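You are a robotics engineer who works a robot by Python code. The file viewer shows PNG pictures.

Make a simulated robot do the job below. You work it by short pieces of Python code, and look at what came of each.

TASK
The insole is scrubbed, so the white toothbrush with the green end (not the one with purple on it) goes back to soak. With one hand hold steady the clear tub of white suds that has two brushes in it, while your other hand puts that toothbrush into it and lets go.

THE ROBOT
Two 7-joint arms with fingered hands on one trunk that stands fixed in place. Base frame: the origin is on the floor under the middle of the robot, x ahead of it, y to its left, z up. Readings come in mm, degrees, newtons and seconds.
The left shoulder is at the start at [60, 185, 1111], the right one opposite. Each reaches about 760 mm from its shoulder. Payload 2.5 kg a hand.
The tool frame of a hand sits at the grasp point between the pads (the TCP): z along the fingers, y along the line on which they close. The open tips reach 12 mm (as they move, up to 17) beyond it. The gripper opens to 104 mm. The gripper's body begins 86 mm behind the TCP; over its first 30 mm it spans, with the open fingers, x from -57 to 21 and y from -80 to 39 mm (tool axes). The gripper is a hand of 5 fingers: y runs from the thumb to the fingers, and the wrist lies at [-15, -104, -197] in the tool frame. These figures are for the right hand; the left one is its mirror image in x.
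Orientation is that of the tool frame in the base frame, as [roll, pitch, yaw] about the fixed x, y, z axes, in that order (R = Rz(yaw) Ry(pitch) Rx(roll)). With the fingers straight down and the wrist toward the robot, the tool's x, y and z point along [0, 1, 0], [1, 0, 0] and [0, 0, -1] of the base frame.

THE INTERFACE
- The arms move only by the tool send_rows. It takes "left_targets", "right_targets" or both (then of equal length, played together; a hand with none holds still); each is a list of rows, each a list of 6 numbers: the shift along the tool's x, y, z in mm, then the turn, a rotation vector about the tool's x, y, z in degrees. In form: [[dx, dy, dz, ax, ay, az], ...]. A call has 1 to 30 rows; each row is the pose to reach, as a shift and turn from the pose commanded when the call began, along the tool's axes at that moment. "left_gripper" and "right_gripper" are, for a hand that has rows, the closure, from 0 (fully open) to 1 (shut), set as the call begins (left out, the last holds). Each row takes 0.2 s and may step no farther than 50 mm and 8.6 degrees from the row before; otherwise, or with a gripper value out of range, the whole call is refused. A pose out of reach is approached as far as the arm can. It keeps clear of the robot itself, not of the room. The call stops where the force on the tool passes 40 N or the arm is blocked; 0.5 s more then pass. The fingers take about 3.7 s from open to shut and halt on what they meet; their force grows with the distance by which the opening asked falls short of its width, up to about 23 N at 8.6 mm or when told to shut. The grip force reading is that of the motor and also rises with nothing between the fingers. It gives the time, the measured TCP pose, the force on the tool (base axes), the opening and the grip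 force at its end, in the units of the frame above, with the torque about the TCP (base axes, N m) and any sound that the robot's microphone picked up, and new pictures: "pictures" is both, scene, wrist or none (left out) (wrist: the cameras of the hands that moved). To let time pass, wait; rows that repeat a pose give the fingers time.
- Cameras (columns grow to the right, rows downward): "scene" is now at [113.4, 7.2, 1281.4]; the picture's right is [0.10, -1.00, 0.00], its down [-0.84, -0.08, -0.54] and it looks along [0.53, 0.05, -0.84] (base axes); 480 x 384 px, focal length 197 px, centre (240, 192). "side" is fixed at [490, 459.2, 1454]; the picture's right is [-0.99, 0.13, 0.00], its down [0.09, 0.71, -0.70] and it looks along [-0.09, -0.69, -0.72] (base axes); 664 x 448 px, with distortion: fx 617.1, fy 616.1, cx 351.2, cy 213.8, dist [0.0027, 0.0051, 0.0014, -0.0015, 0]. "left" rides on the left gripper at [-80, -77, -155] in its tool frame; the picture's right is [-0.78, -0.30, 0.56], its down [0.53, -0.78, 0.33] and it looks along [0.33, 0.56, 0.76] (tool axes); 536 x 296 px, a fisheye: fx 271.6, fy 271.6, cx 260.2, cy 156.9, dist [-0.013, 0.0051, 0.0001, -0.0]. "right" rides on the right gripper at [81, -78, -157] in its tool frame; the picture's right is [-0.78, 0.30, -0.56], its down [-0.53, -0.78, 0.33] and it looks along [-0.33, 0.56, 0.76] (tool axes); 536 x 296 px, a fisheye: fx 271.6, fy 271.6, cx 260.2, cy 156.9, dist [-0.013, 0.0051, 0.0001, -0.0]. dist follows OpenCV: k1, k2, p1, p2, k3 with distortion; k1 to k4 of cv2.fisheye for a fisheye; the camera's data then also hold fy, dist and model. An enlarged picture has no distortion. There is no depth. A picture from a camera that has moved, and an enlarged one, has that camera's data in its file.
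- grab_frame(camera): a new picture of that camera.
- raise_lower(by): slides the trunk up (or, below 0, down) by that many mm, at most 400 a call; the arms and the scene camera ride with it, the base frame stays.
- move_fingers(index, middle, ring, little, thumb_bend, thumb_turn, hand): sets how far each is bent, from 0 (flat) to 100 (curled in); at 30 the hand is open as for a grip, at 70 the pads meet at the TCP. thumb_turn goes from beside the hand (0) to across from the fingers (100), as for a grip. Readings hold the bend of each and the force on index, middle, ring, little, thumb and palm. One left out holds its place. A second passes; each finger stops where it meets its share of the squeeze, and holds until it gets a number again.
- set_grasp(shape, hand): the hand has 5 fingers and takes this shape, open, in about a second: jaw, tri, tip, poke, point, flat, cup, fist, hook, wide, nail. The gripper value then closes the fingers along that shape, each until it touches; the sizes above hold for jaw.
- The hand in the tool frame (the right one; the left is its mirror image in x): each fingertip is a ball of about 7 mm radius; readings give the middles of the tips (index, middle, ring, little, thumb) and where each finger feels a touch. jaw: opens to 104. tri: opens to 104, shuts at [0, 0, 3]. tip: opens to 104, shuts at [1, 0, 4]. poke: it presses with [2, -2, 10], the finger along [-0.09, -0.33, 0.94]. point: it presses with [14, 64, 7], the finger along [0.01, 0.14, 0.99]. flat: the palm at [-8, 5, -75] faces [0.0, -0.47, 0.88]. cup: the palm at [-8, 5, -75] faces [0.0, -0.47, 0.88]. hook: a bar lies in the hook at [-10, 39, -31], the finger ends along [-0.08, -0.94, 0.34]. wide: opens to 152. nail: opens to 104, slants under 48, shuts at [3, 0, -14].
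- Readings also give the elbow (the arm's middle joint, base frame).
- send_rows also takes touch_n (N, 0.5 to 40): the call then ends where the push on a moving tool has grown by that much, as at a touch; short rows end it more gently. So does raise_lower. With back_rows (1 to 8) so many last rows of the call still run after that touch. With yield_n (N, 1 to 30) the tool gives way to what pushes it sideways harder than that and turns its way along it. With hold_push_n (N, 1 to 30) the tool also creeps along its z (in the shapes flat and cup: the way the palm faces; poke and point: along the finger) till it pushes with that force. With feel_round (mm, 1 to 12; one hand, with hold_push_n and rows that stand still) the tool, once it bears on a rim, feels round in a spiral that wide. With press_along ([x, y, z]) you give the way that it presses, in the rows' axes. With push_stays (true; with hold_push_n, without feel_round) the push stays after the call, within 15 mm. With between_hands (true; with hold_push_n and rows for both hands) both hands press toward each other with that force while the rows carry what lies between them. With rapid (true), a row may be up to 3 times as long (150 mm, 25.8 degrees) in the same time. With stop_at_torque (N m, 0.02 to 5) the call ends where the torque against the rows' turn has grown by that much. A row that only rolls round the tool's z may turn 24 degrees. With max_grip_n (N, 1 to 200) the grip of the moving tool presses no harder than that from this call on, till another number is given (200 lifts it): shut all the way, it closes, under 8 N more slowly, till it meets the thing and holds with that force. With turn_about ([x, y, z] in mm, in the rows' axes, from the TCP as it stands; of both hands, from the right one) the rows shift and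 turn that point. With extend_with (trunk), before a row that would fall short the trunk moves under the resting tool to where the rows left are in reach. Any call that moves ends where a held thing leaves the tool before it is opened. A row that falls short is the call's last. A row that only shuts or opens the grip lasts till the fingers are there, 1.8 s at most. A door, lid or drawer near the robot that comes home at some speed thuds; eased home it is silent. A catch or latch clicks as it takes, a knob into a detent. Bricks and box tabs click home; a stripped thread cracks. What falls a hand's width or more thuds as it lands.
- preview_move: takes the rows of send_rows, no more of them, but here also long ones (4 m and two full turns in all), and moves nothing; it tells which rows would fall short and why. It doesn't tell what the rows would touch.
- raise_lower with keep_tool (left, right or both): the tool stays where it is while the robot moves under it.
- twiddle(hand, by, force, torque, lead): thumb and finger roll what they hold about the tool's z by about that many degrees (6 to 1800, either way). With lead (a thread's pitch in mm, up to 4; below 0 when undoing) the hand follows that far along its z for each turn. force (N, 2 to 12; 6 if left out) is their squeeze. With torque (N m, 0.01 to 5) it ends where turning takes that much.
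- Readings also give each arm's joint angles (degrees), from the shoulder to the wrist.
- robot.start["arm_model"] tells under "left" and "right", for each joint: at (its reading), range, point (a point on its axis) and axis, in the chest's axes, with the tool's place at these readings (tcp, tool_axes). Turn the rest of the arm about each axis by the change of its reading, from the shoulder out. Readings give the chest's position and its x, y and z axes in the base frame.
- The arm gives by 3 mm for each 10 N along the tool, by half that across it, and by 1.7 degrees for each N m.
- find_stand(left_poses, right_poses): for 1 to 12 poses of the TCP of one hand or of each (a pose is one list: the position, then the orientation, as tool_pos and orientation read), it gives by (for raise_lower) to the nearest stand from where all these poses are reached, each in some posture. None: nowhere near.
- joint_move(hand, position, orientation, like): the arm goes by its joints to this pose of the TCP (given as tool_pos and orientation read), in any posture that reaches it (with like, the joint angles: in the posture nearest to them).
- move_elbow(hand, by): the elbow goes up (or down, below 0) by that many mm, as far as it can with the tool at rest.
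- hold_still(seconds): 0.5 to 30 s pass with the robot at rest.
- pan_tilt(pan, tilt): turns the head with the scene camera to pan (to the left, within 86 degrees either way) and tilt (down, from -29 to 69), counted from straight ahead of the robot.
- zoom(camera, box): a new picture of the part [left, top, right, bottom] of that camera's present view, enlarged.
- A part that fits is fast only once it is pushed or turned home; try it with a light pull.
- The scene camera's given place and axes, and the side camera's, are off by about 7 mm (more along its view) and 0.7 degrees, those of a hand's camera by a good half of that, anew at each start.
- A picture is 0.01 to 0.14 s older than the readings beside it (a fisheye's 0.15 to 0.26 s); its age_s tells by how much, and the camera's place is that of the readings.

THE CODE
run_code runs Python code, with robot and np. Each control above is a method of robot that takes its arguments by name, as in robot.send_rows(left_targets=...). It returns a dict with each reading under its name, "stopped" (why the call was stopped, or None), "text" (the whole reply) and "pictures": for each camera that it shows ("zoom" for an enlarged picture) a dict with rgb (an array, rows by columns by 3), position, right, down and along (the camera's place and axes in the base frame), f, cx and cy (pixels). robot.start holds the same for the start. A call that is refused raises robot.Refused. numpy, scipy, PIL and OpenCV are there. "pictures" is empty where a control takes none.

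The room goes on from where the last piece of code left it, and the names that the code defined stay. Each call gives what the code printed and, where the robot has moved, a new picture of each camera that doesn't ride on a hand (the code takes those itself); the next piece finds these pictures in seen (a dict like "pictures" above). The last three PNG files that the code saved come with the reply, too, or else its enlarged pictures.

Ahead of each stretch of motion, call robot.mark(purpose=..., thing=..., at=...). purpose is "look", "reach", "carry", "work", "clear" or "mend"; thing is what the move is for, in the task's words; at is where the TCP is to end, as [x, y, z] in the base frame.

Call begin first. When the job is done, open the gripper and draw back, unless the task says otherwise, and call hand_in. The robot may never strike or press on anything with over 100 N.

Request:
begin()

```text
The code runs in /workdir/runs/start0.
time_s: 0.0
left_tool_pos: [524.6, 80.6, 985.5]
left_orientation: [-179.8, 0.1, 89.9]
left_wrist_force: [-0.3, 0.1, 0.7]
left_torque: [-0.01, -0.01, 0.03]
left_width: 103.8
left_grip_force: 0.0
left_shape: jaw
left_bend: [30.0, 30.0, 30.0, 30.0, 30.0, 97.0]
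left_finger forces: [0.0, 0.0, 0.1, 0.0, 0.0, 0.0]
left_fingertips: [[-5.7, 57.4, 4.1], [10.4, 59.5, 4.0], [27.7, 59.3, 0.0], [43.0, 57.0, -18.5], [0.1, -58.6, 1.4]]
left_joint angles: [64.0, 16.9, -37.3, 97.9, 30.6, -108.7, 40.4]
left_elbow: [305.3, 251.8, 1010.0]
right_tool_pos: [463.8, -259.0, 1032.1]
right_orientation: [180.0, 0.0, 90.0]
right_wrist_force: [0.2, -0.1, 0.6]
right_torque: [0.01, 0.0, -0.01]
right_width: 103.5
right_grip_force: 0.2
right_shape: jaw
right_bend: [30.0, 30.0, 30.0, 30.0, 30.0, 97.0]
right_finger forces: [0.1, 0.0, 0.0, 0.0, 0.0, 0.1]
right_fingertips: [[5.5, 58.7, 2.9], [-10.1, 58.2, 3.4], [-28.0, 58.6, 0.1], [-43.0, 56.4, -18.8], [-0.5, -59.3, 1.8]]
right_joint angles: [73.6, 62.1, -42.8, 110.7, -111.7, 95.2, -142.2]
right_elbow: [199.8, -418.2, 1085.0]
trunk travel left (down, up): [-506.0, 434.0]
chest position: [0.3, -0.7, 1110.2]
chest axes: [[1.0, -0.0002, 0.0], [0.0002, 1.0, 0.0], [0.0, 0.0, 1.0]]
head pan, tilt: [5.6, 57.6]
at 0 s; pictures: scene, side
```

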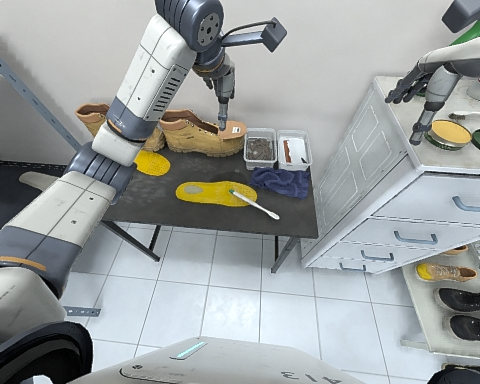

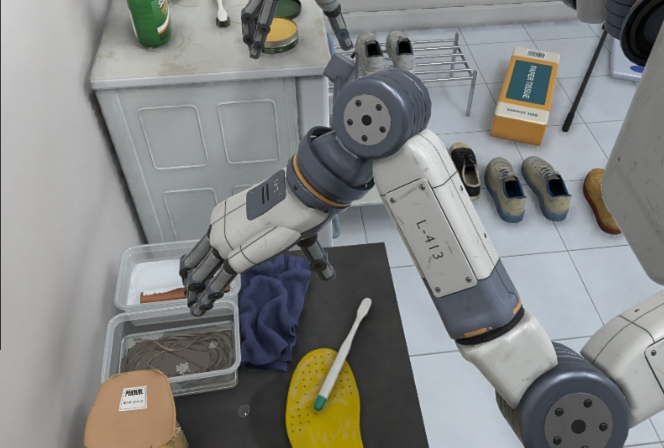

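```python
from PIL import Image
import cv2, json
print(robot.start.keys())
for k,v in robot.start['pictures'].items():
    print(k,{a:b for a,b in v.items() if a!='rgb'})
print(robot.start['arm_model'])
def save(p,name):
    Image.fromarray(np.asarray(p['rgb']).astype(np.uint8)).save(name)
z1=robot.zoom(camera='scene',box=[220,110,330,198])['pictures']['zoom']; save(z1,'z1.png')
z2=robot.zoom(camera='scene',box=[200,160,300,240])['pictures']['zoom']; save(z2,'z2.png')
z3=robot.zoom(camera='side',box=[90,220,430,448])['pictures']['zoom']; save(z3,'z3.png')
for z in (z1,z2,z3): print({a:b for a,b in z.items() if a!='rgb'}, z['rgb'].shape)
```

```text
dict_keys(['stopped', 'text', 'time_s', 'left_tool_pos', 'left_orientation', 'left_wrist_force', 'left_torque', 'left_width', 'left_grip_force', 'left_shape', 'left_bend', 'left_finger forces', 'left_fingertips', 'left_joint angles', 'left_elbow', 'right_tool_pos', 'right_orientation', 'right_wrist_force', 'right_torque', 'right_width', 'right_grip_force', 'right_shape', 'right_bend', 'right_finger forces', 'right_fingertips', 'right_joint angles', 'right_elbow', 'trunk travel left (down, up)', 'chest position', 'chest axes', 'head pan, tilt', 'pictures', 'arm_model'])
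scene {'position': array([ 113.4,    7.2, 1281.4]), 'right': array([ 0.0977, -0.9952,  0.    ]), 'down': array([-0.8399, -0.0824, -0.5364]), 'along': array([ 0.5339,  0.0524, -0.8439]), 'f': 197.0, 'cx': 240.0, 'cy': 192.0, 'age_s': 0.027}
right {'position': array([ 387.5, -176.4, 1190.7]), 'right': array([ 0.2937, -0.7772,  0.5566]), 'down': array([-0.7777, -0.5327, -0.3335]), 'along': array([ 0.5557, -0.3349, -0.7609]), 'f': 271.6, 'cx': 260.2, 'cy': 156.9, 'fy': 271.6, 'dist': array([-0.013 ,  0.0051,  0.0001, -0.    ]), 'model': 'fisheye', 'age_s': 0.196}
left {'position': array([4.4870e+02, 7.0000e-01, 1.1422e+03]), 'right': array([-0.2951, -0.7765, -0.5567]), 'down': array([-0.7774,  0.5339, -0.3325]), 'along': array([ 0.5554,  0.3346, -0.7613]), 'f': 271.6, 'cx': 260.2, 'cy': 156.9, 'fy': 271.6, 'dist': array([-0.013 ,  0.0051,  0.0001, -0.    ]), 'model': 'fisheye', 'age_s': 0.209}
side {'position': array([ 490. ,  459.2, 1454. ]), 'right': array([-0.9915,  0.1304,  0.    ]), 'down': array([ 0.0937,  0.7126, -0.6953]), 'along': array([-0.0907, -0.6894, -0.7187]), 'f': 617.1, 'cx': 351.2, 'cy': 213.8, 'fy': 616.1, 'dist': array([ 0.0027,  0.0051,  0.0014, -0.0015,  0.    ]), 'model': 'radial', 'age_s': 0.095}
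{'left': {'at': [64.05, 16.91, -37.27, 97.86, 30.58, -108.7, 40.43], 'range': [[-66.0, 170.0], [-23.0, 147.0], [-147.0, 147.0], [2.0, 144.0], [-164.0, 164.0], [-115.0, 115.0], [-172.0, 172.0]], 'point': [[60.0, 126.2, 0.0], [60.0, 185.0, 0.0], [129.7, 208.6, -33.9], [302.4, 252.0, -100.3], [352.8, 205.1, -49.5], [420.7, 96.5, 72.5], [453.8, 96.6, 28.5]], 'axis': [[0.0, -1.0, 0.0], [0.4376, 0.0, 0.8992], [-0.8603, -0.2909, 0.4187], [-0.0569, -0.7613, -0.6459], [-0.3842, 0.6138, -0.6897], [-0.5178, -0.7617, -0.3895], [-0.6009, -0.0003, 0.7993]], 'slides': [False, False, False, False, False, False, False], 'tcp': [525.0, 81.6, -124.9], 'tool_axes': [[-0.0008, 1.0, -0.0003], [1.0, 0.0008, -0.0012], [-0.0012, -0.0003, -1.0]]}, 'right': {'at': [73.55, 62.08, -42.81, 110.72, -111.66, 95.19, -142.2], 'range': [[-66.0, 170.0], [-23.0, 147.0], [-147.0, 147.0], [2.0, 144.0], [-164.0, 164.0], [-115.0, 115.0], [-172.0, 172.0]], 'point': [[60.0, -126.2, 0.0], [60.0, -185.0, 0.0], [96.4, -256.6, -10.7], [196.9, -417.2, -25.1], [258.6, -380.7, 21.6], [360.1, -272.9, 118.1], [393.2, -272.9, 74.2]], 'axis': [[0.0, -1.0, 0.0], [-0.2832, 0.0, -0.9591], [0.449, -0.8836, -0.1326], [-0.4294, -0.3435, 0.8353], [0.5741, 0.6101, 0.546], [-0.4894, 0.7903, -0.3685], [0.6017, 0.0002, -0.7987]], 'slides': [False, False, False, False, False, False, False], 'tcp': [464.5, -257.8, -79.1], 'tool_axes': [[0.0001, 1.0, 0.0004], [1.0, -0.0001, -0.0001], [-0.0001, 0.0004, -1.0]]}}
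{'position': array([ 113.4,    7.2, 1281.4]), 'right': array([ 0.0977, -0.9952,  0.    ]), 'down': array([-0.8399, -0.0824, -0.5364]), 'along': array([ 0.5339,  0.0524, -0.8439]), 'f': 859.5, 'cx': 87.3, 'cy': 357.8, 'age_s': 0.027} (384, 480, 3)
{'position': array([ 113.4,    7.2, 1281.4]), 'right': array([ 0.0977, -0.9952,  0.    ]), 'down': array([-0.8399, -0.0824, -0.5364]), 'along': array([ 0.5339,  0.0524, -0.8439]), 'f': 945.4, 'cx': 192.0, 'cy': 153.6, 'age_s': 0.027} (384, 480, 3)
{'position': array([ 490. ,  459.2, 1454. ]), 'right': array([-0.9915,  0.1304,  0.    ]), 'down': array([ 0.0937,  0.7126, -0.6953]), 'along': array([-0.0907, -0.6894, -0.7187]), 'f': 1207.3, 'cx': 509.6, 'cy': -11.6, 'age_s': 0.095} (447, 664, 3)
at 0 s; pictures: z1.png, z2.png, z3.png
```

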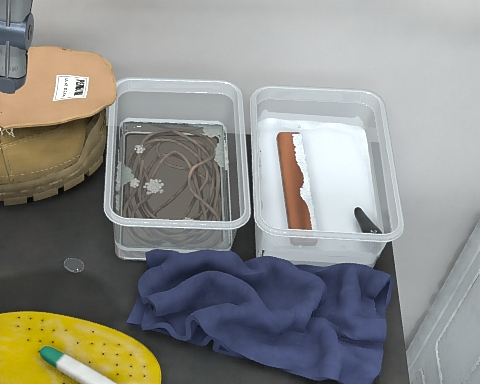

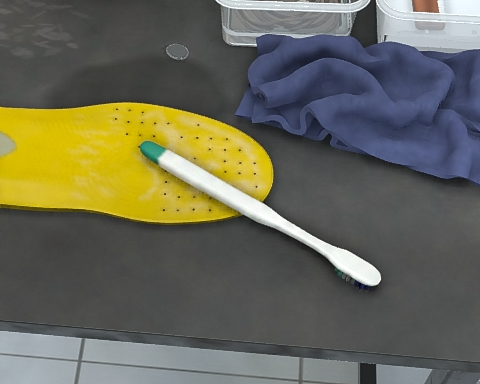

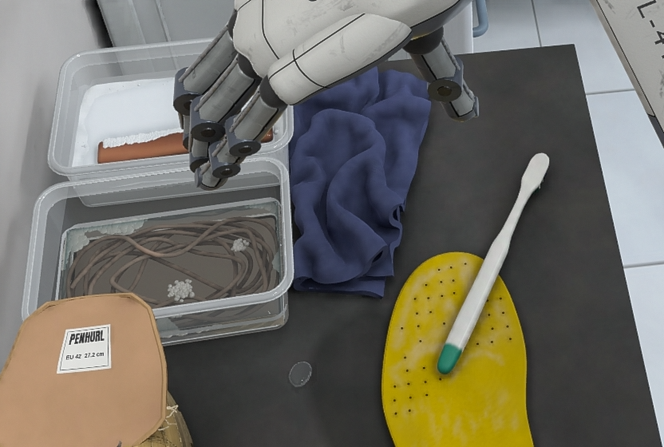

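```python
L=robot.grab_frame(camera='left')['pictures']['left']; R=robot.grab_frame(camera='right')['pictures']['right']
def up(p,name,s=2):
    im=Image.fromarray(np.asarray(p['rgb']).astype(np.uint8)); im=im.resize((im.width*s,im.height*s),Image.LANCZOS); im.save(name)
up(L,'l.png');up(R,'r.png')
S=robot.grab_frame(camera='scene')['pictures']['scene'];up(S,'s.png')
```

```text
at 0 s; pictures: l.png, r.png, s.png
```

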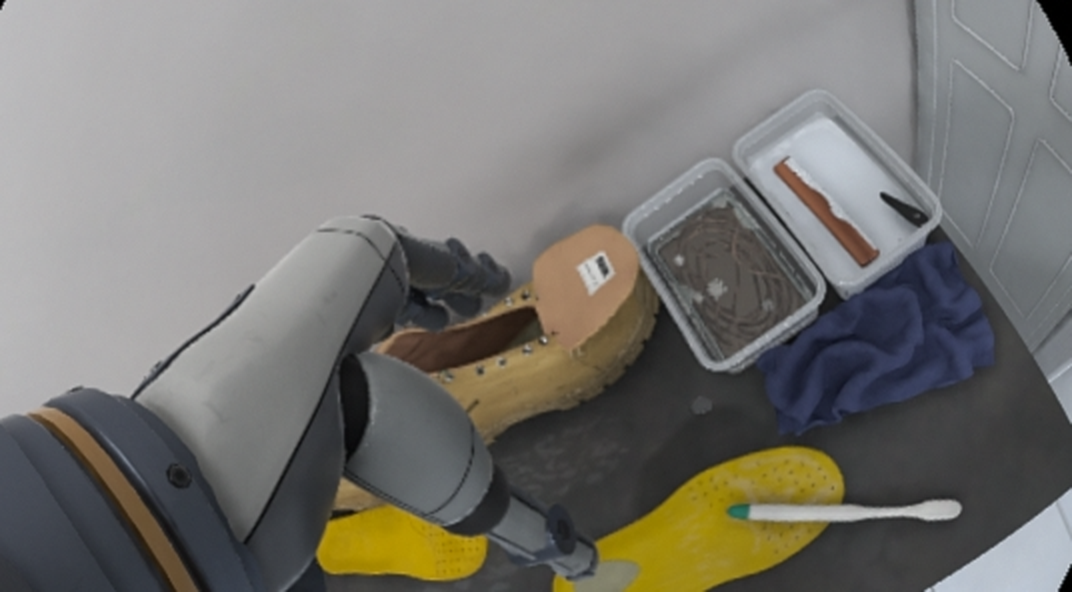

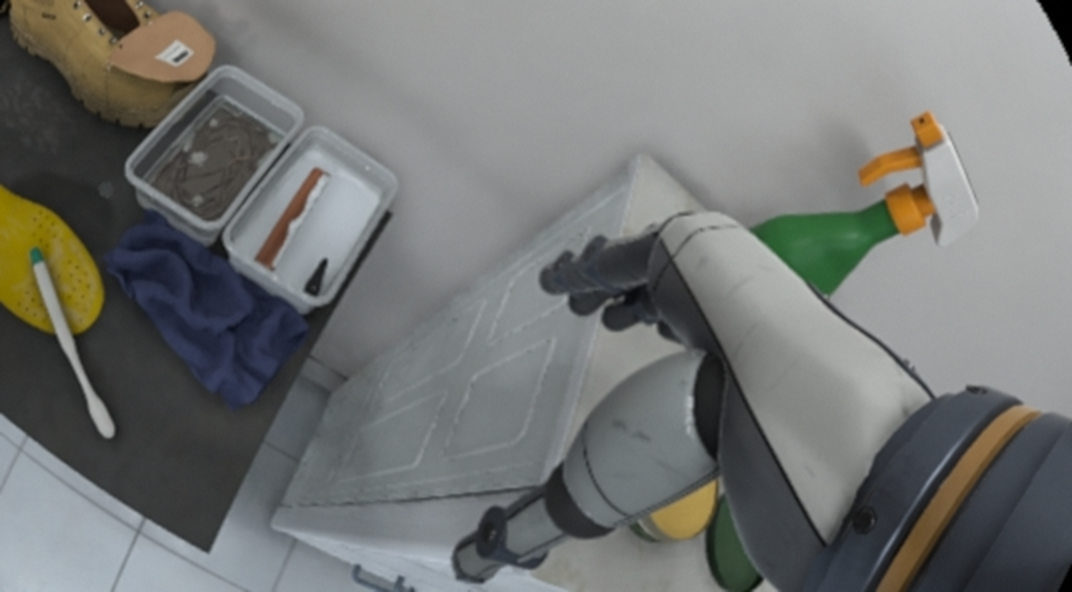

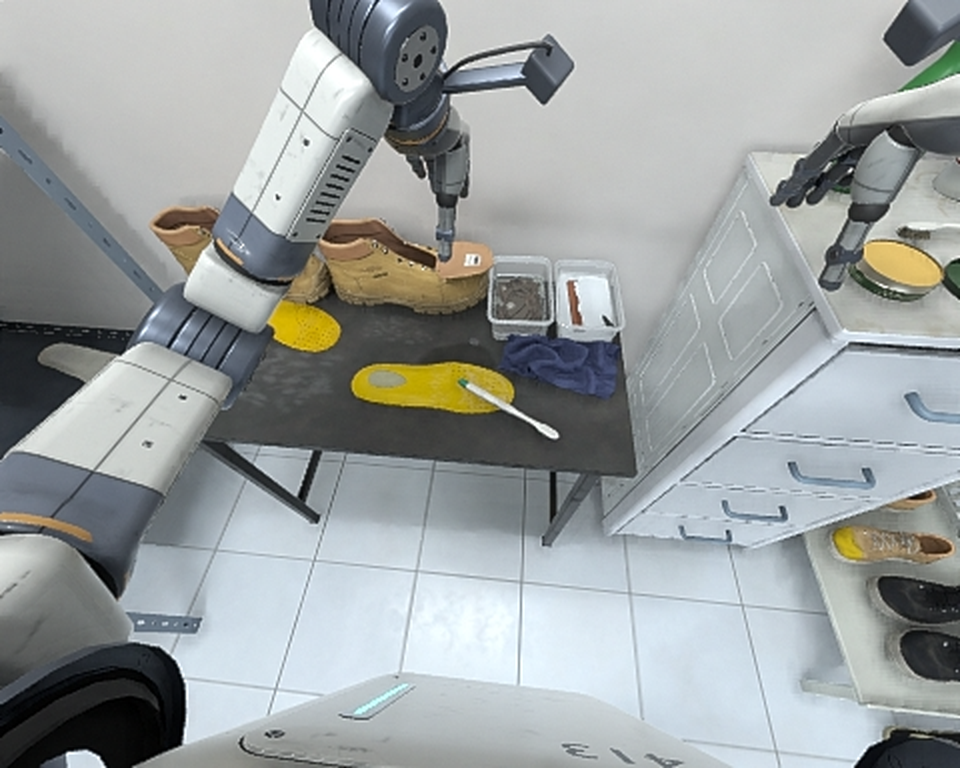

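```python
def Z(cam,box,name=None):
    z=robot.zoom(camera=cam,box=box)['pictures']['zoom']
    if name: up(z,name,2)
    print({a:b for a,b in z.items() if a!='rgb'}, z['rgb'].shape)
    return z
zl1=Z('left',[335,35,515,165],'zl1.png')
zr1=Z('right',[60,45,250,165],'zr1.png')
zs1=Z('scene',[255,120,335,184],'zs1.png')
```

```text
{'position': array([4.4870e+02, 7.0000e-01, 1.1422e+03]), 'right': array([-0.2951, -0.7765, -0.5567]), 'down': array([-0.7774,  0.5339, -0.3325]), 'along': array([ 0.5554,  0.3346, -0.7613]), 'f': 417.7, 'cx': -118.4, 'cy': 415.1, 'age_s': 0.209} (536, 536, 3)
{'position': array([ 387.5, -176.4, 1190.7]), 'right': array([ 0.2937, -0.7772,  0.5566]), 'down': array([-0.7777, -0.5327, -0.3335]), 'along': array([ 0.5557, -0.3349, -0.7609]), 'f': 560.7, 'cx': 556.9, 'cy': 413.1, 'age_s': 0.196} (536, 536, 3)
{'position': array([ 113.4,    7.2, 1281.4]), 'right': array([ 0.0977, -0.9952,  0.    ]), 'down': array([-0.8399, -0.0824, -0.5364]), 'along': array([ 0.5339,  0.0524, -0.8439]), 'f': 1181.8, 'cx': -90.0, 'cy': 432.0, 'age_s': 0.027} (384, 480, 3)
at 0 s; pictures: zl1.png, zr1.png, zs1.png
```

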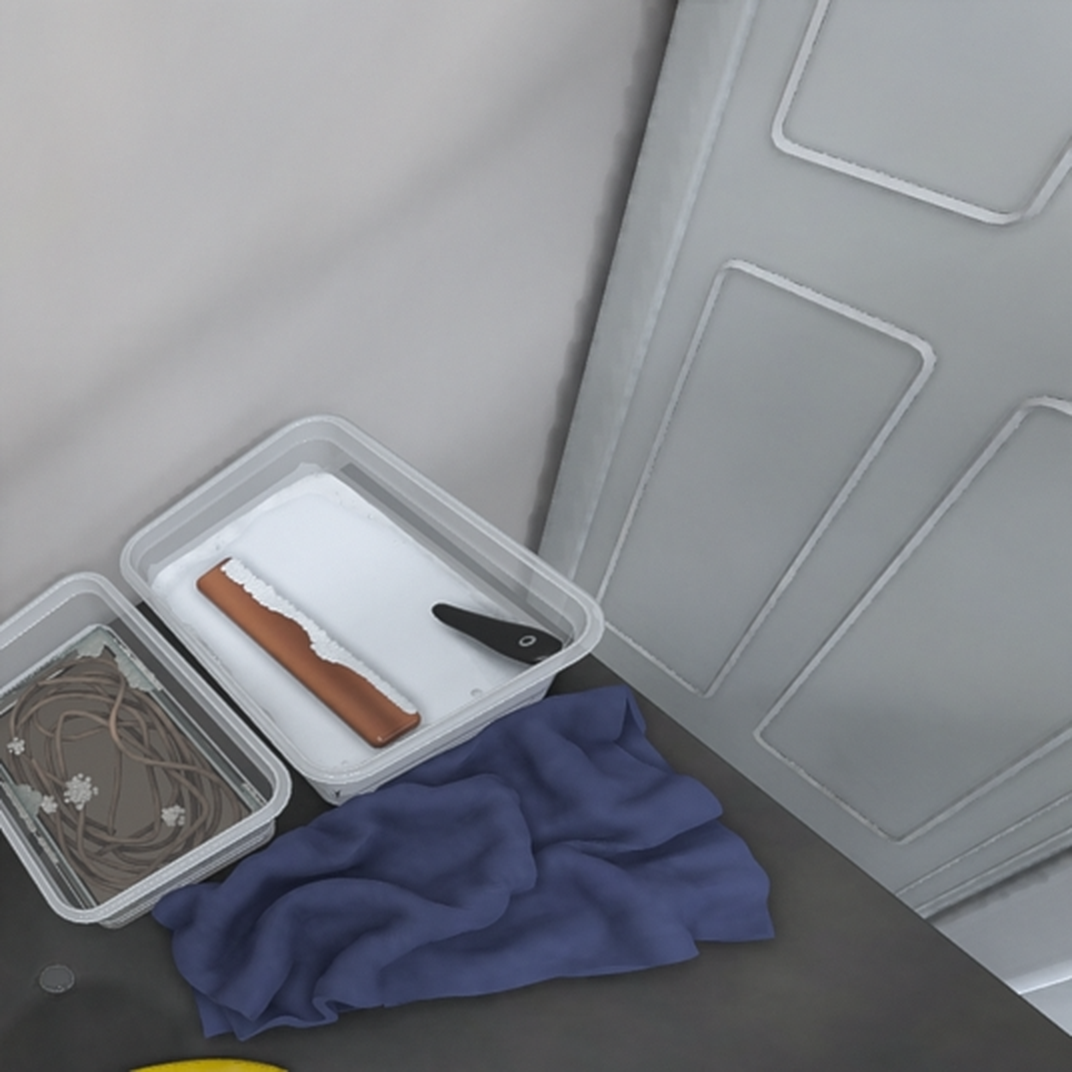

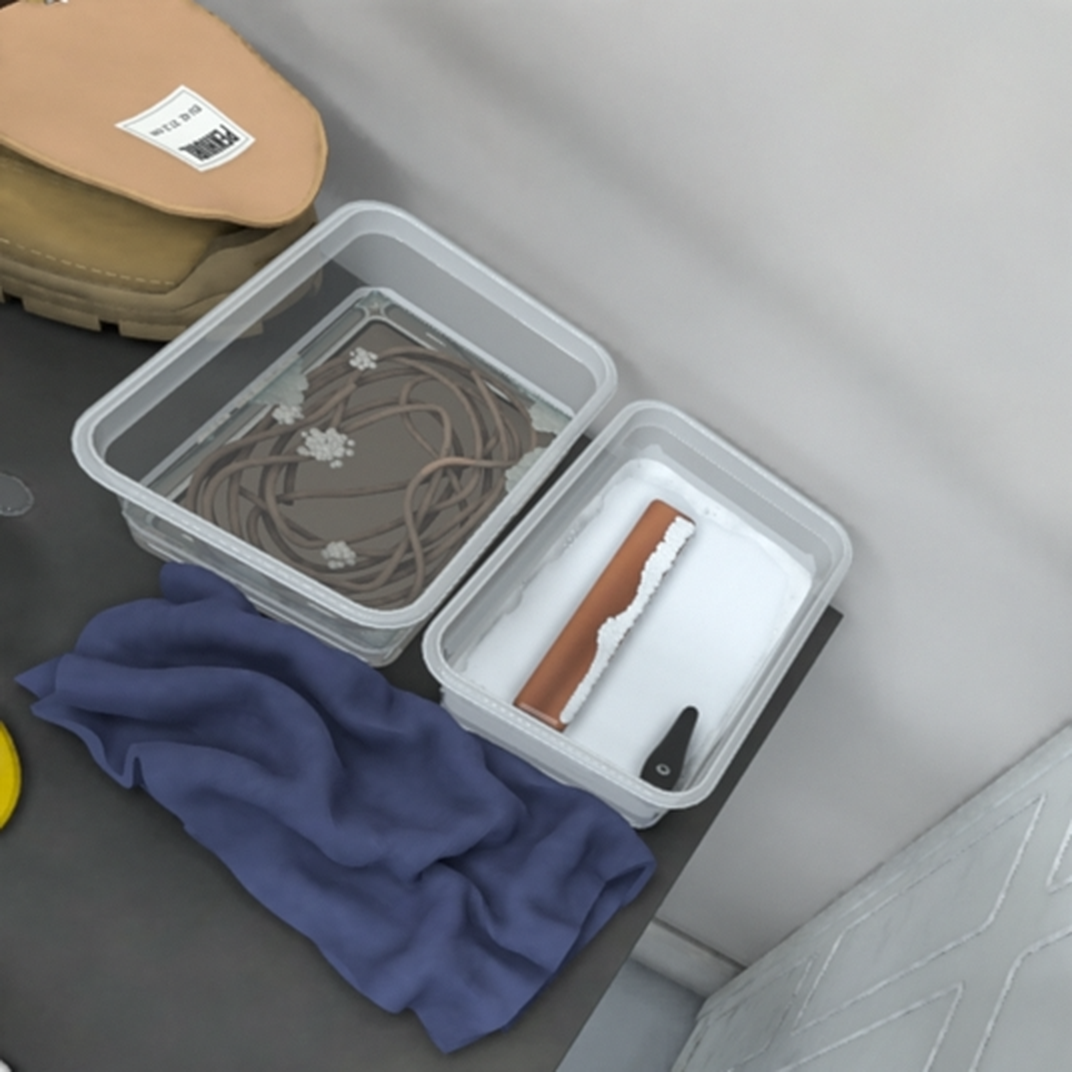

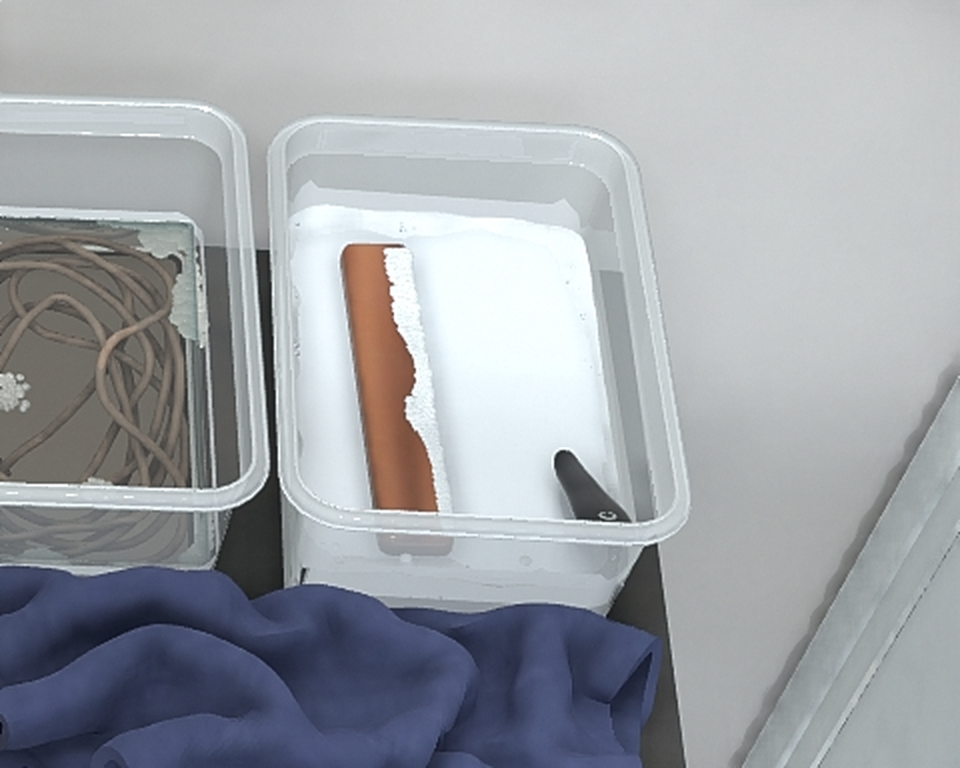

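```python
zl2=Z('left',[350,215,495,295],'zl2.png')
zr2=Z('right',[0,115,170,230],'zr2.png')
zd2=Z('side',[80,0,380,200],'zd2.png')
```

```text
{'position': array([4.4870e+02, 7.0000e-01, 1.1422e+03]), 'right': array([-0.2951, -0.7765, -0.5567]), 'down': array([-0.7774,  0.5339, -0.3325]), 'along': array([ 0.5554,  0.3346, -0.7613]), 'f': 522.7, 'cx': -183.0, 'cy': -2.6, 'age_s': 0.209} (536, 536, 3)
{'position': array([ 387.5, -176.4, 1190.7]), 'right': array([ 0.2937, -0.7772,  0.5566]), 'down': array([-0.7777, -0.5327, -0.3335]), 'along': array([ 0.5557, -0.3349, -0.7609]), 'f': 460.9, 'cx': 695.2, 'cy': 224.4, 'age_s': 0.196} (536, 536, 3)
{'position': array([ 490. ,  459.2, 1454. ]), 'right': array([-0.9915,  0.1304,  0.    ]), 'down': array([ 0.0937,  0.7126, -0.6953]), 'along': array([-0.0907, -0.6894, -0.7187]), 'f': 1368.2, 'cx': 599.8, 'cy': 476.4, 'age_s': 0.095} (447, 664, 3)
at 0 s; pictures: zl2.png, zr2.png, zd2.png
```

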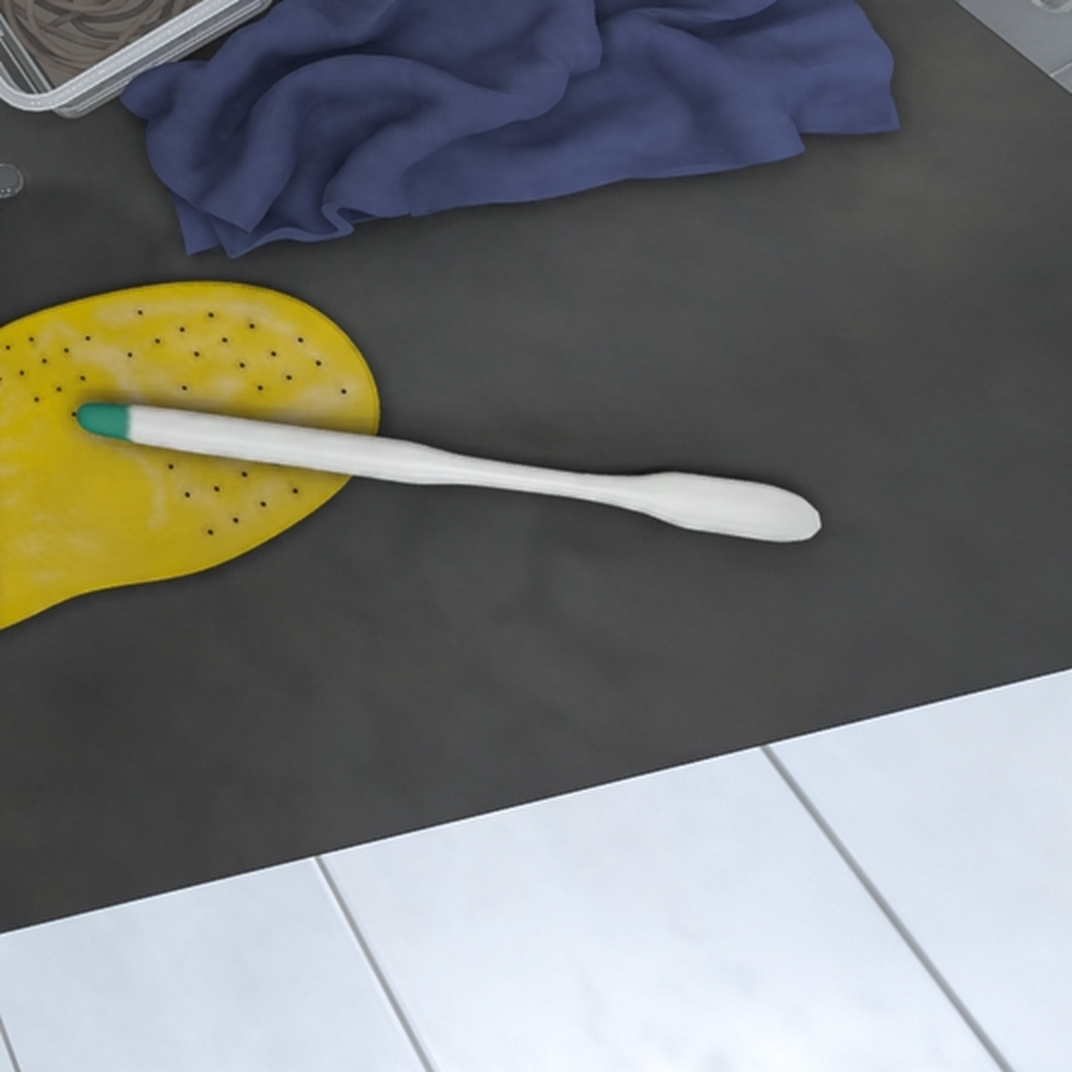

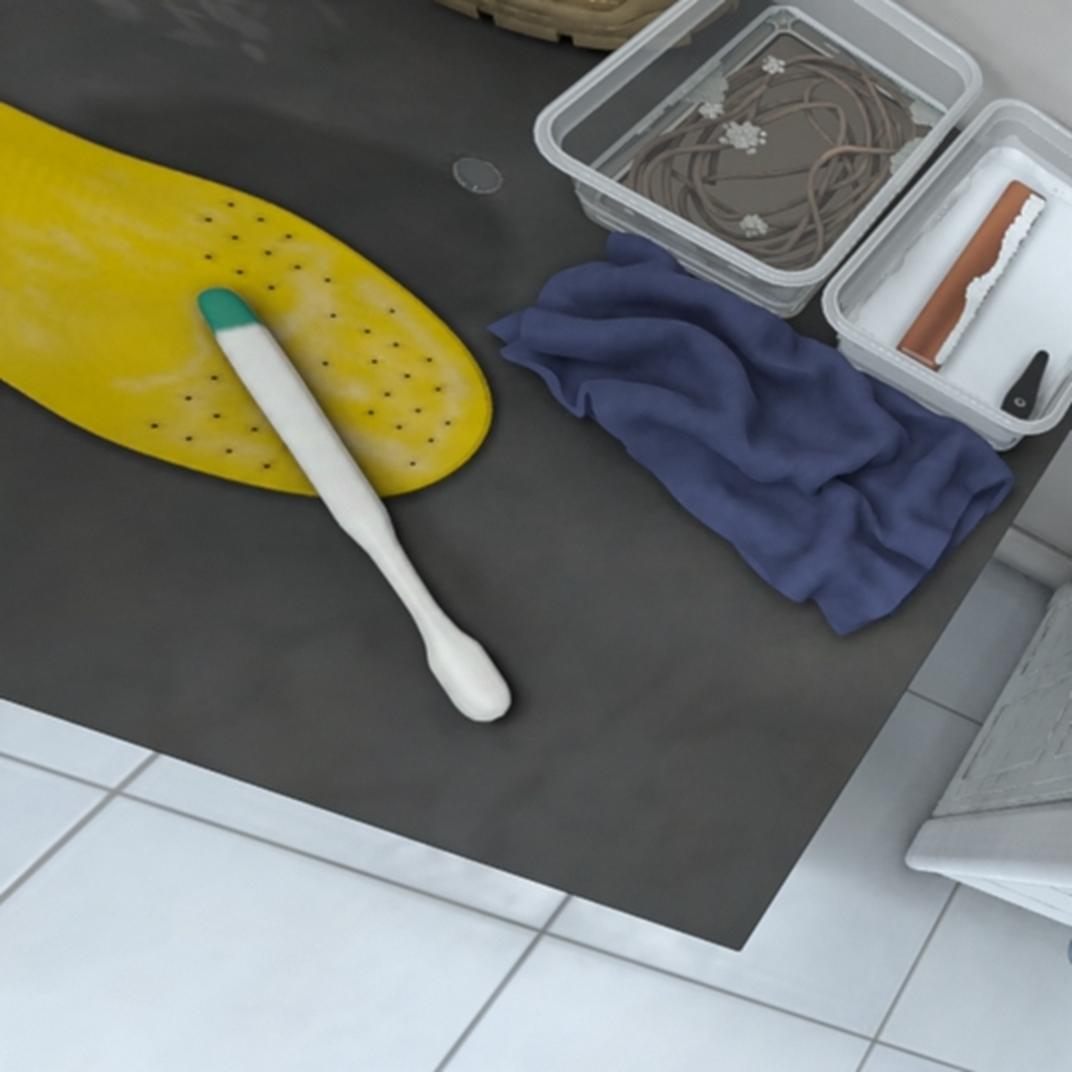

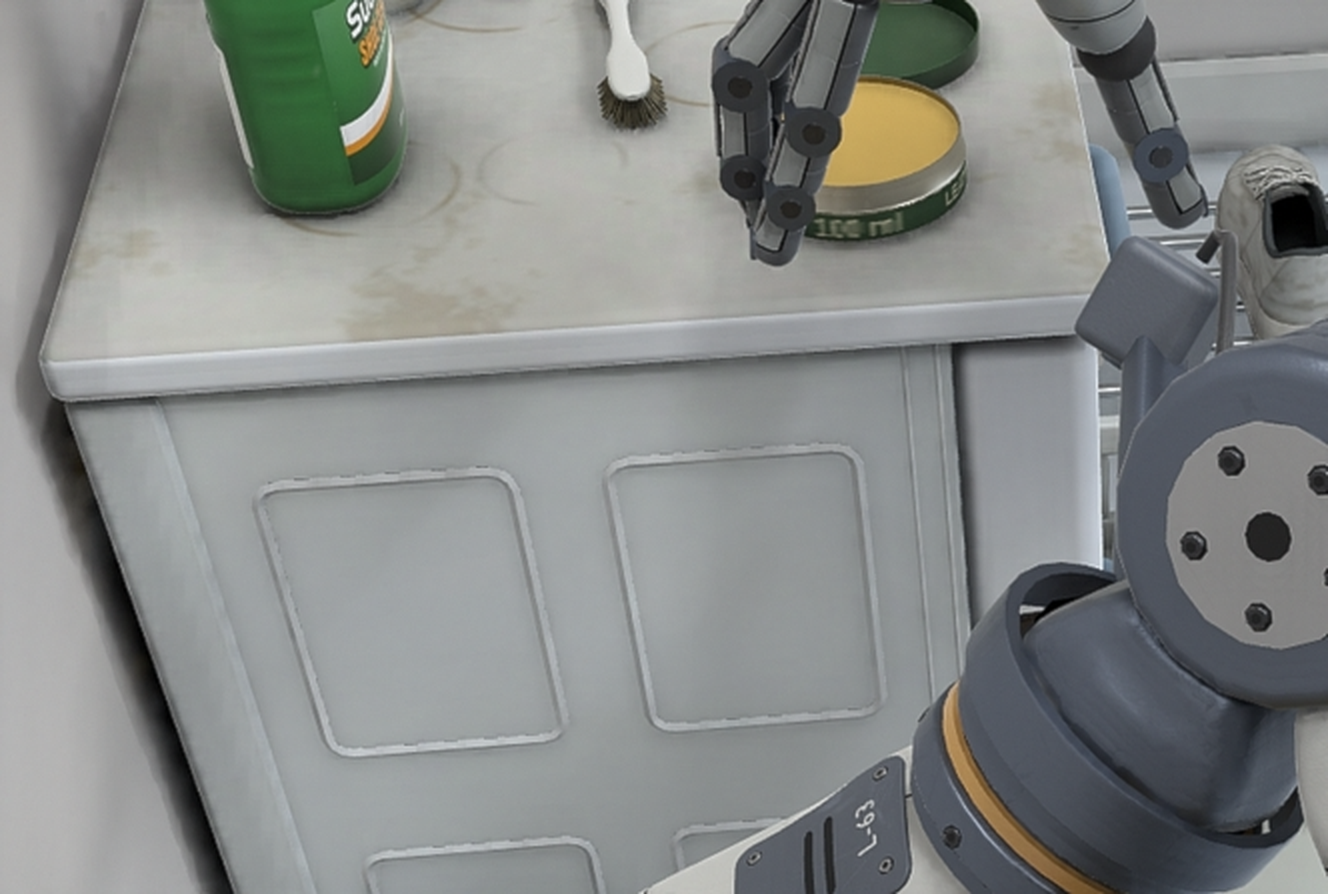

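```python
def ray(p,u,v,s=1):
    u=u/s; v=v/s
    x=(u-p['cx'])/p['f']; y=(v-p['cy'])/p.get('fy',p['f'])
    if p.get('model')=='fisheye':
        K=np.array([[p['f'],0,p['cx']],[0,p['fy'],p['cy']],[0,0,1]])
        x,y=cv2.fisheye.undistortPoints(np.array([[[u,v]]],float),K,np.array(p['dist'],float))[0,0]
    elif p.get('model')=='radial':
        K=np.array([[p['f'],0,p['cx']],[0,p['fy'],p['cy']],[0,0,1]])
        x,y=cv2.undistortPoints(np.array([[[u,v]]],float),K,np.array(p['dist'],float))[0,0]
    d=x*np.array(p['right'])+y*np.array(p['down'])+np.array(p['along'])
    return np.array(p['position'],float), d/np.linalg.norm(d)
def tri(*rs):
    A=np.zeros((3,3));b=np.zeros(3)
    for o,d in rs:
        M=np.eye(3)-np.outer(d,d);A+=M;b+=M@o
    X=np.linalg.solve(A,b)
    return X.round(1),[round(float(np.linalg.norm(np.cross(X-o,d))),1) for o,d in rs]
def onz(r,z):
    o,d=r; return (o+d*(z-o[2])/d[2]).round(1)
def proj(p,X,s=1):
    X=np.atleast_2d(np.array(X,float))-p['position']
    c=np.stack([X@p['right'],X@p['down'],X@p['along']],1)
    if p.get('model')=='fisheye':
        r=np.hypot(c[:,0],c[:,1]);th=np.arctan2(r,c[:,2]);k=p['dist']
        td=th*(1+k[0]*th**2+k[1]*th**4+k[2]*th**6+k[3]*th**8)
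        x=c[:,0]/r*td;y=c[:,1]/r*td
    else: x=c[:,0]/c[:,2];y=c[:,1]/c[:,2]
    return np.stack([x*p['f']+p['cx'],y*p.get('fy',p['f'])+p['cy']],1)*s
D=robot.start['pictures']['side']
print('green tip',tri(ray(zl2,76,416,2),ray(zr2,209,291,2),ray(z2,140,146),ray(z3,443,374)), tri(ray(zl2,76,416,2),ray(zr2,209,291,2)))
print('green/white',tri(ray(zl2,129,422,2),ray(zr2,237,327,2),ray(z2,162,156),ray(z3,453,346)),tri(ray(zl2,129,422,2),ray(zr2,237,327,2)))
print('head tip',tri(ray(zl2,821,522,2),ray(zr2,495,717,2),ray(z2,380,281),ray(z3,544,154)),tri(ray(zl2,821,522,2),ray(zr2,495,717,2)))
print('drop',tri(ray(zl1,57,979,2),ray(zr2,477,175,2),ray(z2,177,51),ray(z3,300,374)),tri(ray(zl1,57,979,2),ray(zr2,477,175,2)))
print('hole',tri(ray(zl2,343,391,2),ray(zr2,431,440,2),ray(z2,257,187)),tri(ray(zl2,343,391,2),ray(zr2,413,463,2),ray(z2,257,187)))
print('table corner',tri(ray(zr2,741,950,2),ray(S,636,476,2),ray(z3,574,44)))
print('black ring',tri(ray(zl1,527,641,2),ray(zr1,663,769,2),ray(zs1,607,516,2)))
print('black tip',tri(ray(zl1,435,608,2),ray(zr1,692,708,2),ray(zs1,562,452,2)))
print('brown far left',tri(ray(zl1,197,583,2),ray(zr1,655,500,2),ray(zs1,344,246,2),ray(z3,98,162)))
print('brown near left',tri(ray(zl1,378,745,2),ray(zr1,515,704,2),ray(zs1,381,550,2)))
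print('cab far corner',tri(ray(zd2,45,360,2),ray(S,750,153,2),ray(R,640,155,2)))
print('cab near corner',tri(ray(S,838,335,2),ray(zd2,1110,293,2)))
```

```text
green tip (array([490.5,  84.2, 698.9]), [5.3, 5.3, 5.2, 5.5]) (array([496.4,  88.4, 692.4]), [1.0, 1.0])
green/white (array([481.9,  67.2, 702.4]), [5.3, 6.0, 5.9, 5.5]) (array([487.6,  71.1, 697.5]), [1.5, 1.5])
head tip (array([397. , -85. , 698.3]), [7.1, 6.3, 8.2, 5.5]) (array([401.1, -80.6, 689.9]), [2.3, 2.3])
drop (array([584.8,  67. , 692.9]), [3.5, 5.7, 3.9, 4.7]) (array([591.1,  70.4, 686.9]), [2.1, 2.1])
hole (array([475.1,   1. , 682.4]), [5.6, 10.8, 9.3]) (array([4.711e+02, 5.000e-01, 6.833e+02]), [4.0, 4.2, 7.1])
table corner (array([ 350.8, -210.9,  680.2]), [9.7, 6.9, 4.4])
black ring (array([ 610.2, -176.5,  731.2]), [6.3, 4.3, 8.0])
black tip (array([ 653.2, -171.5,  712.1]), [6.3, 4.1, 7.6])
brown far left (array([ 725.5, -103.7,  726.7]), [5.4, 5.3, 4.8, 3.7])
brown near left (array([ 609.3, -114.1,  711.5]), [4.7, 5.1, 6.7])
cab far corner (array([ 759.4, -330.5,  962.4]), [6.4, 8.4, 2.6])
cab near corner (array([ 416.9, -342.5,  950.5]), [6.1, 6.1])
at 0 s; pictures: none, as the robot has not moved
```

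```python
zd3=Z('side',[270,335,390,448],'zd3.png')
zd4=Z('side',[100,230,260,400],'zd4.png')
zs3=Z('scene',[205,165,285,229],'zs3.png')
```

```text
{'position': array([ 490. ,  459.2, 1454. ]), 'right': array([-0.9915,  0.1304,  0.    ]), 'down': array([ 0.0937,  0.7126, -0.6953]), 'along': array([-0.0907, -0.6894, -0.7187]), 'f': 2442.8, 'cx': 415.4, 'cy': -479.9, 'age_s': 0.095} (447, 664, 3)
{'position': array([ 490. ,  459.2, 1454. ]), 'right': array([-0.9915,  0.1304,  0.    ]), 'down': array([ 0.0937,  0.7126, -0.6953]), 'along': array([-0.0907, -0.6894, -0.7187]), 'f': 1622.1, 'cx': 780.8, 'cy': -42.2, 'age_s': 0.095} (447, 664, 3)
{'position': array([ 113.4,    7.2, 1281.4]), 'right': array([ 0.0977, -0.9952,  0.    ]), 'down': array([-0.8399, -0.0824, -0.5364]), 'along': array([ 0.5339,  0.0524, -0.8439]), 'f': 1181.8, 'cx': 210.0, 'cy': 162.0, 'age_s': 0.027} (384, 480, 3)
at 0 s; pictures: zd3.png, zd4.png, zs3.png
```

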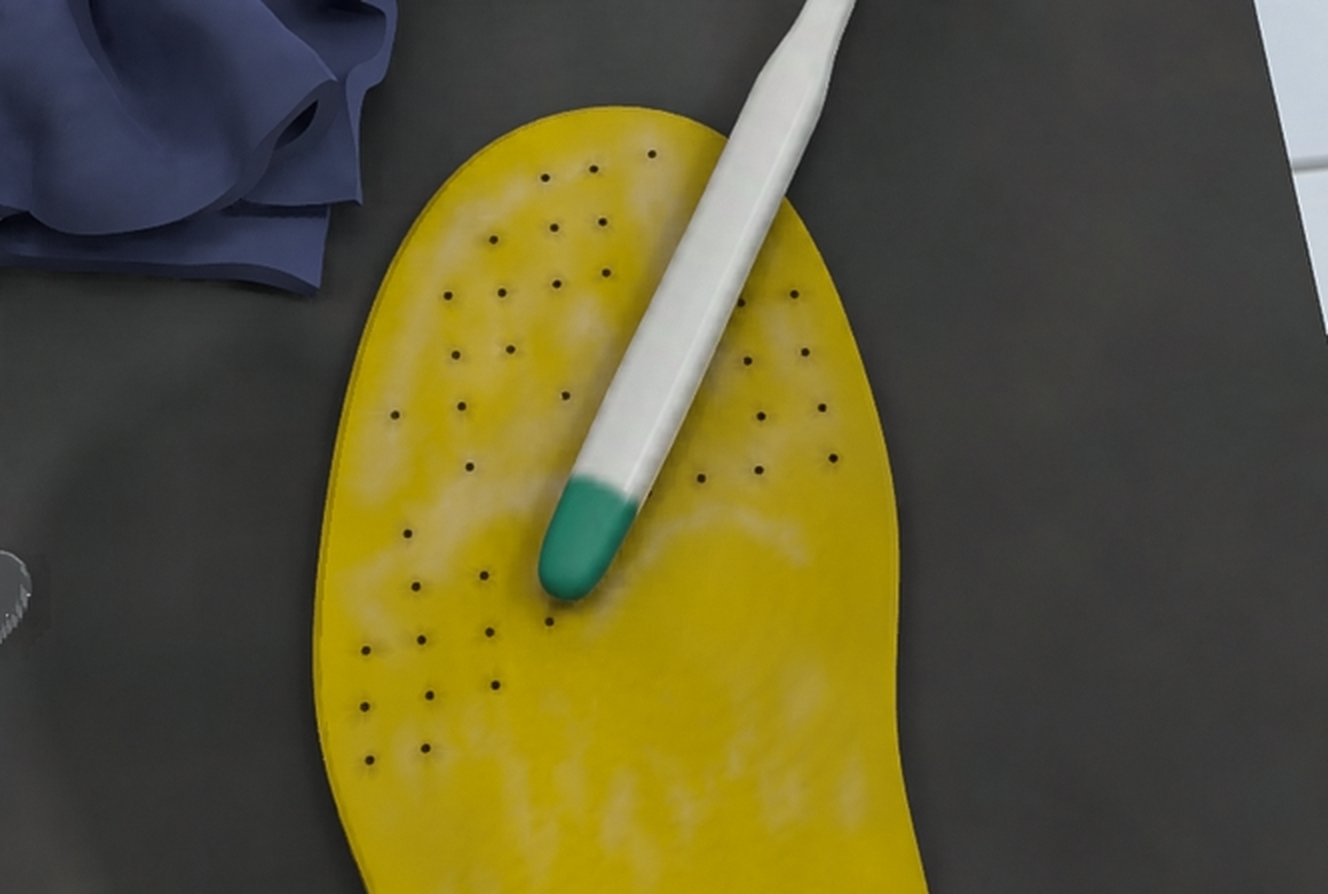

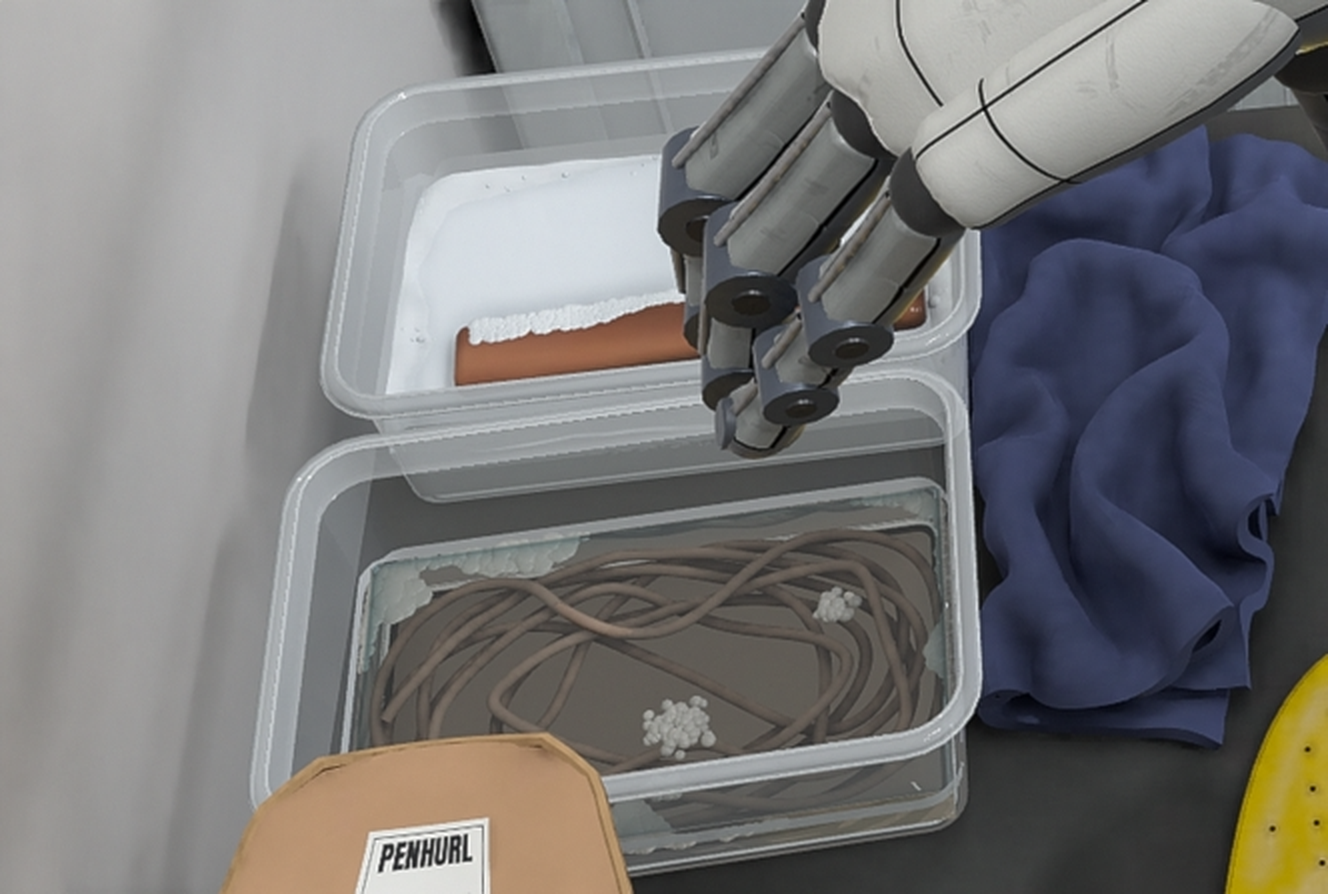

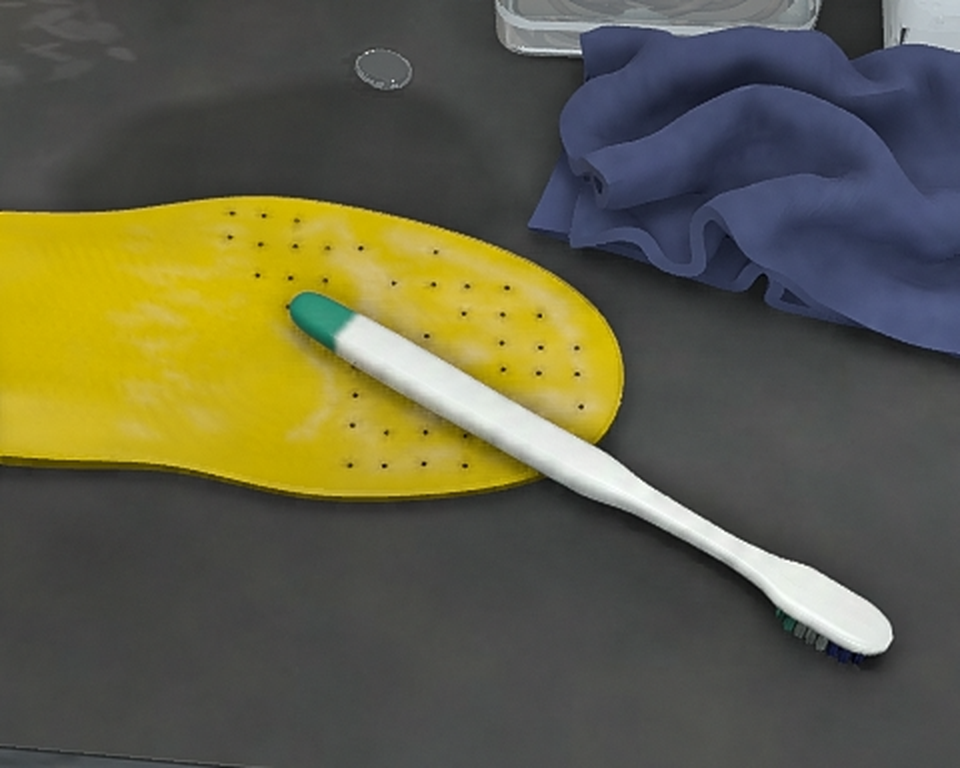

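```python
from scipy.spatial.transform import Rotation as Rot, Slerp
from scipy.optimize import least_squares
for p in (z1,z2,zs1,zs3,S): p['cam']='scene'
for p in (z3,zd2,zd3,zd4,D): p['cam']='side'
for p in (zl1,zl2,L): p['cam']='left'
for p in (zr1,zr2,R): p['cam']='right'
obs={
'A':[(zd3,652,154,2),(zs3,581,407,2),(zl2,343,391,2),(zr2,413,463,2)],
'B':[(zd3,395,415,2),(zs3,436,252,2),(zl2,140,312,2),(zr2,391,311,2)],
'C':[(zd3,370,760,2),(zs3,232,213,2),(zr2,231,204,2)],
'D':[(zd3,833,458,2),(zs3,350,465,2),(zl2,210,532,2),(zr2,154,426,2)],
'E':[(zd3,794,294,2),(zs3,465,465,2),(zl2,295,490,2),(zr2,267,466,2)],
'drop':[(zl1,57,979,2),(zr2,477,175,2),(zs3,383,69,2),(z3,300,374,1)],
'cloth':[(zd3,318,291,2),(zs3,528,227,2),(zl2,188,253,2),(zr2,487,328,2)],
'tc':[(zr2,741,950,2),(z3,574,44,1),(S,636,476,2)],
'ring':[(zl1,527,641,2),(zr1,663,769,2),(zs1,607,516,2)],
'btip':[(zl1,435,608,2),(zr1,692,708,2),(zs1,562,452,2)],
'foam':[(zd4,678,725,2),(zr1,326,444,2),(zl1,80,790,2),(z1,154,186,1)],
'foam2':[(zd4,836,604,2),(zr1,338,553,2),(zl1,173,816,2)],
'cabfar':[(zd2,45,360,2),(S,750,153,2),(R,640,155,2)],
'tfar':[(zr1,843,614,2),(zl1,352,463,2),(zs1,622,271,2)],
'cloth2':[(zr1,447,1052,2),(zl1,774,938,2),(zr2,841,635,2)],
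}
cams=['scene','side','left','right']
sig={'scene':(7,0.7),'side':(7,0.7),'left':(4,0.4),'right':(4,0.4)}
corr={c:np.zeros(6) for c in cams}
def fix(p,c=None):
    c=corr[p['cam']] if c is None else c
    M=np.stack([p['right'],p['down'],p['along']],1)
    q=dict(p); q['position']=p['position']+M@c[:3]
    M2=M@Rot.from_rotvec(np.radians(c[3:])).as_matrix()
    q['right'],q['down'],q['along']=M2.T
    return q
def BA(obs,known={}):
    names=list(obs)
    X0=np.array([tri(*[ray(p,u,v,s) for p,u,v,s in obs[n]])[0] if n not in known else known[n][0] for n in names])
    def res(x):
        cs={c:x[6*i:6*i+6] for i,c in enumerate(cams)};X=x[24:].reshape(-1,3);r=[]
        for c in cams: r+=list(cs[c][:3]/(sig[c][0]*np.array([.5,.5,.8])))+list(cs[c][3:]/(sig[c][1]*.6))
        for n,P in zip(names,X):
            for p,u,v,s in obs[n]:
                o,d=ray(fix(p,cs[p['cam']]),u,v,s)
                r+=list(np.cross(P-o,d)/np.linalg.norm(P-o)/max(0.8/p['f'],0.0007))
            if n in known: r+=list((P-known[n][0])/known[n][1])
        return np.array(r)
    sol=least_squares(res,np.r_[np.zeros(24),X0.ravel()],loss='soft_l1',f_scale=2)
    for i,c in enumerate(cams): corr[c]=sol.x[6*i:6*i+6]; print(c,corr[c].round(2))
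    for n in names:
        if len(obs[n])>1: print(n,T(*obs[n]))
def T(*o): return tri(*[ray(fix(p),u,v,s) for p,u,v,s in o])
BA(obs)
print('green tip',T((zl2,76,416,2),(zr2,209,291,2),(zs3,291,302,2),(zd3,562,595,2)))
print('head tip',T((zl2,821,522,2),(zr2,495,717,2),(zs3,890,645,2),(z3,544,154,1)))
```

```text
scene [-1.56 -0.94 18.69  0.31 -0.19  0.37]
side [-1.51  0.47 -5.36 -0.21 -0.37  0.06]
left [ 0.09 -1.18 -4.73 -0.07  0.02 -0.37]
right [-1.06  1.45 -0.34 -0.3  -0.08 -0.04]
A (array([4.693e+02, 5.000e-01, 6.893e+02]), [0.1, 0.2, 0.2, 0.0])
B (array([518.2,  45.9, 690.1]), [0.0, 0.0, 0.2, 0.3])
C (array([526.2, 107.5, 691.3]), [0.2, 0.3, 0.2])
D (array([444.5,  63.4, 689.6]), [0.2, 0.1, 0.2, 0.4])
E (array([447.4,  31.5, 689.5]), [0.1, 0.1, 0.1, 0.3])
drop (array([589.1,  68.8, 685.8]), [0.3, 0.1, 0.3, 0.2])
cloth (array([530.3,  19.6, 688.9]), [0.3, 0.2, 0.3, 0.2])
tc (array([ 354.7, -206.2,  678.4]), [0.1, 0.6, 0.6])
ring (array([ 608.9, -174.9,  731.7]), [0.3, 0.1, 0.2])
btip (array([ 652.5, -170.1,  711.4]), [0.3, 0.1, 0.3])
foam (array([668.9,   5.1, 705.8]), [0.2, 0.3, 0.3, 0.2])
foam2 (array([629.2, -26.1, 705.7]), [0.2, 0.3, 0.3])
cabfar (array([ 771.3, -334.5,  951.7]), [0.6, 1.7, 1.3])
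tfar (array([ 763.4, -205.5,  686.8]), [0.3, 0.3, 0.4])
cloth2 (array([ 479.1, -168.1,  692.3]), [0.6, 0.6, 0.1])
green tip (array([493. ,  85.3, 695.8]), [0.7, 0.5, 0.4, 0.4])
head tip (array([399.1, -83.7, 696.8]), [0.7, 0.4, 1.1, 0.7])
at 0 s; pictures: none, as the robot has not moved
```

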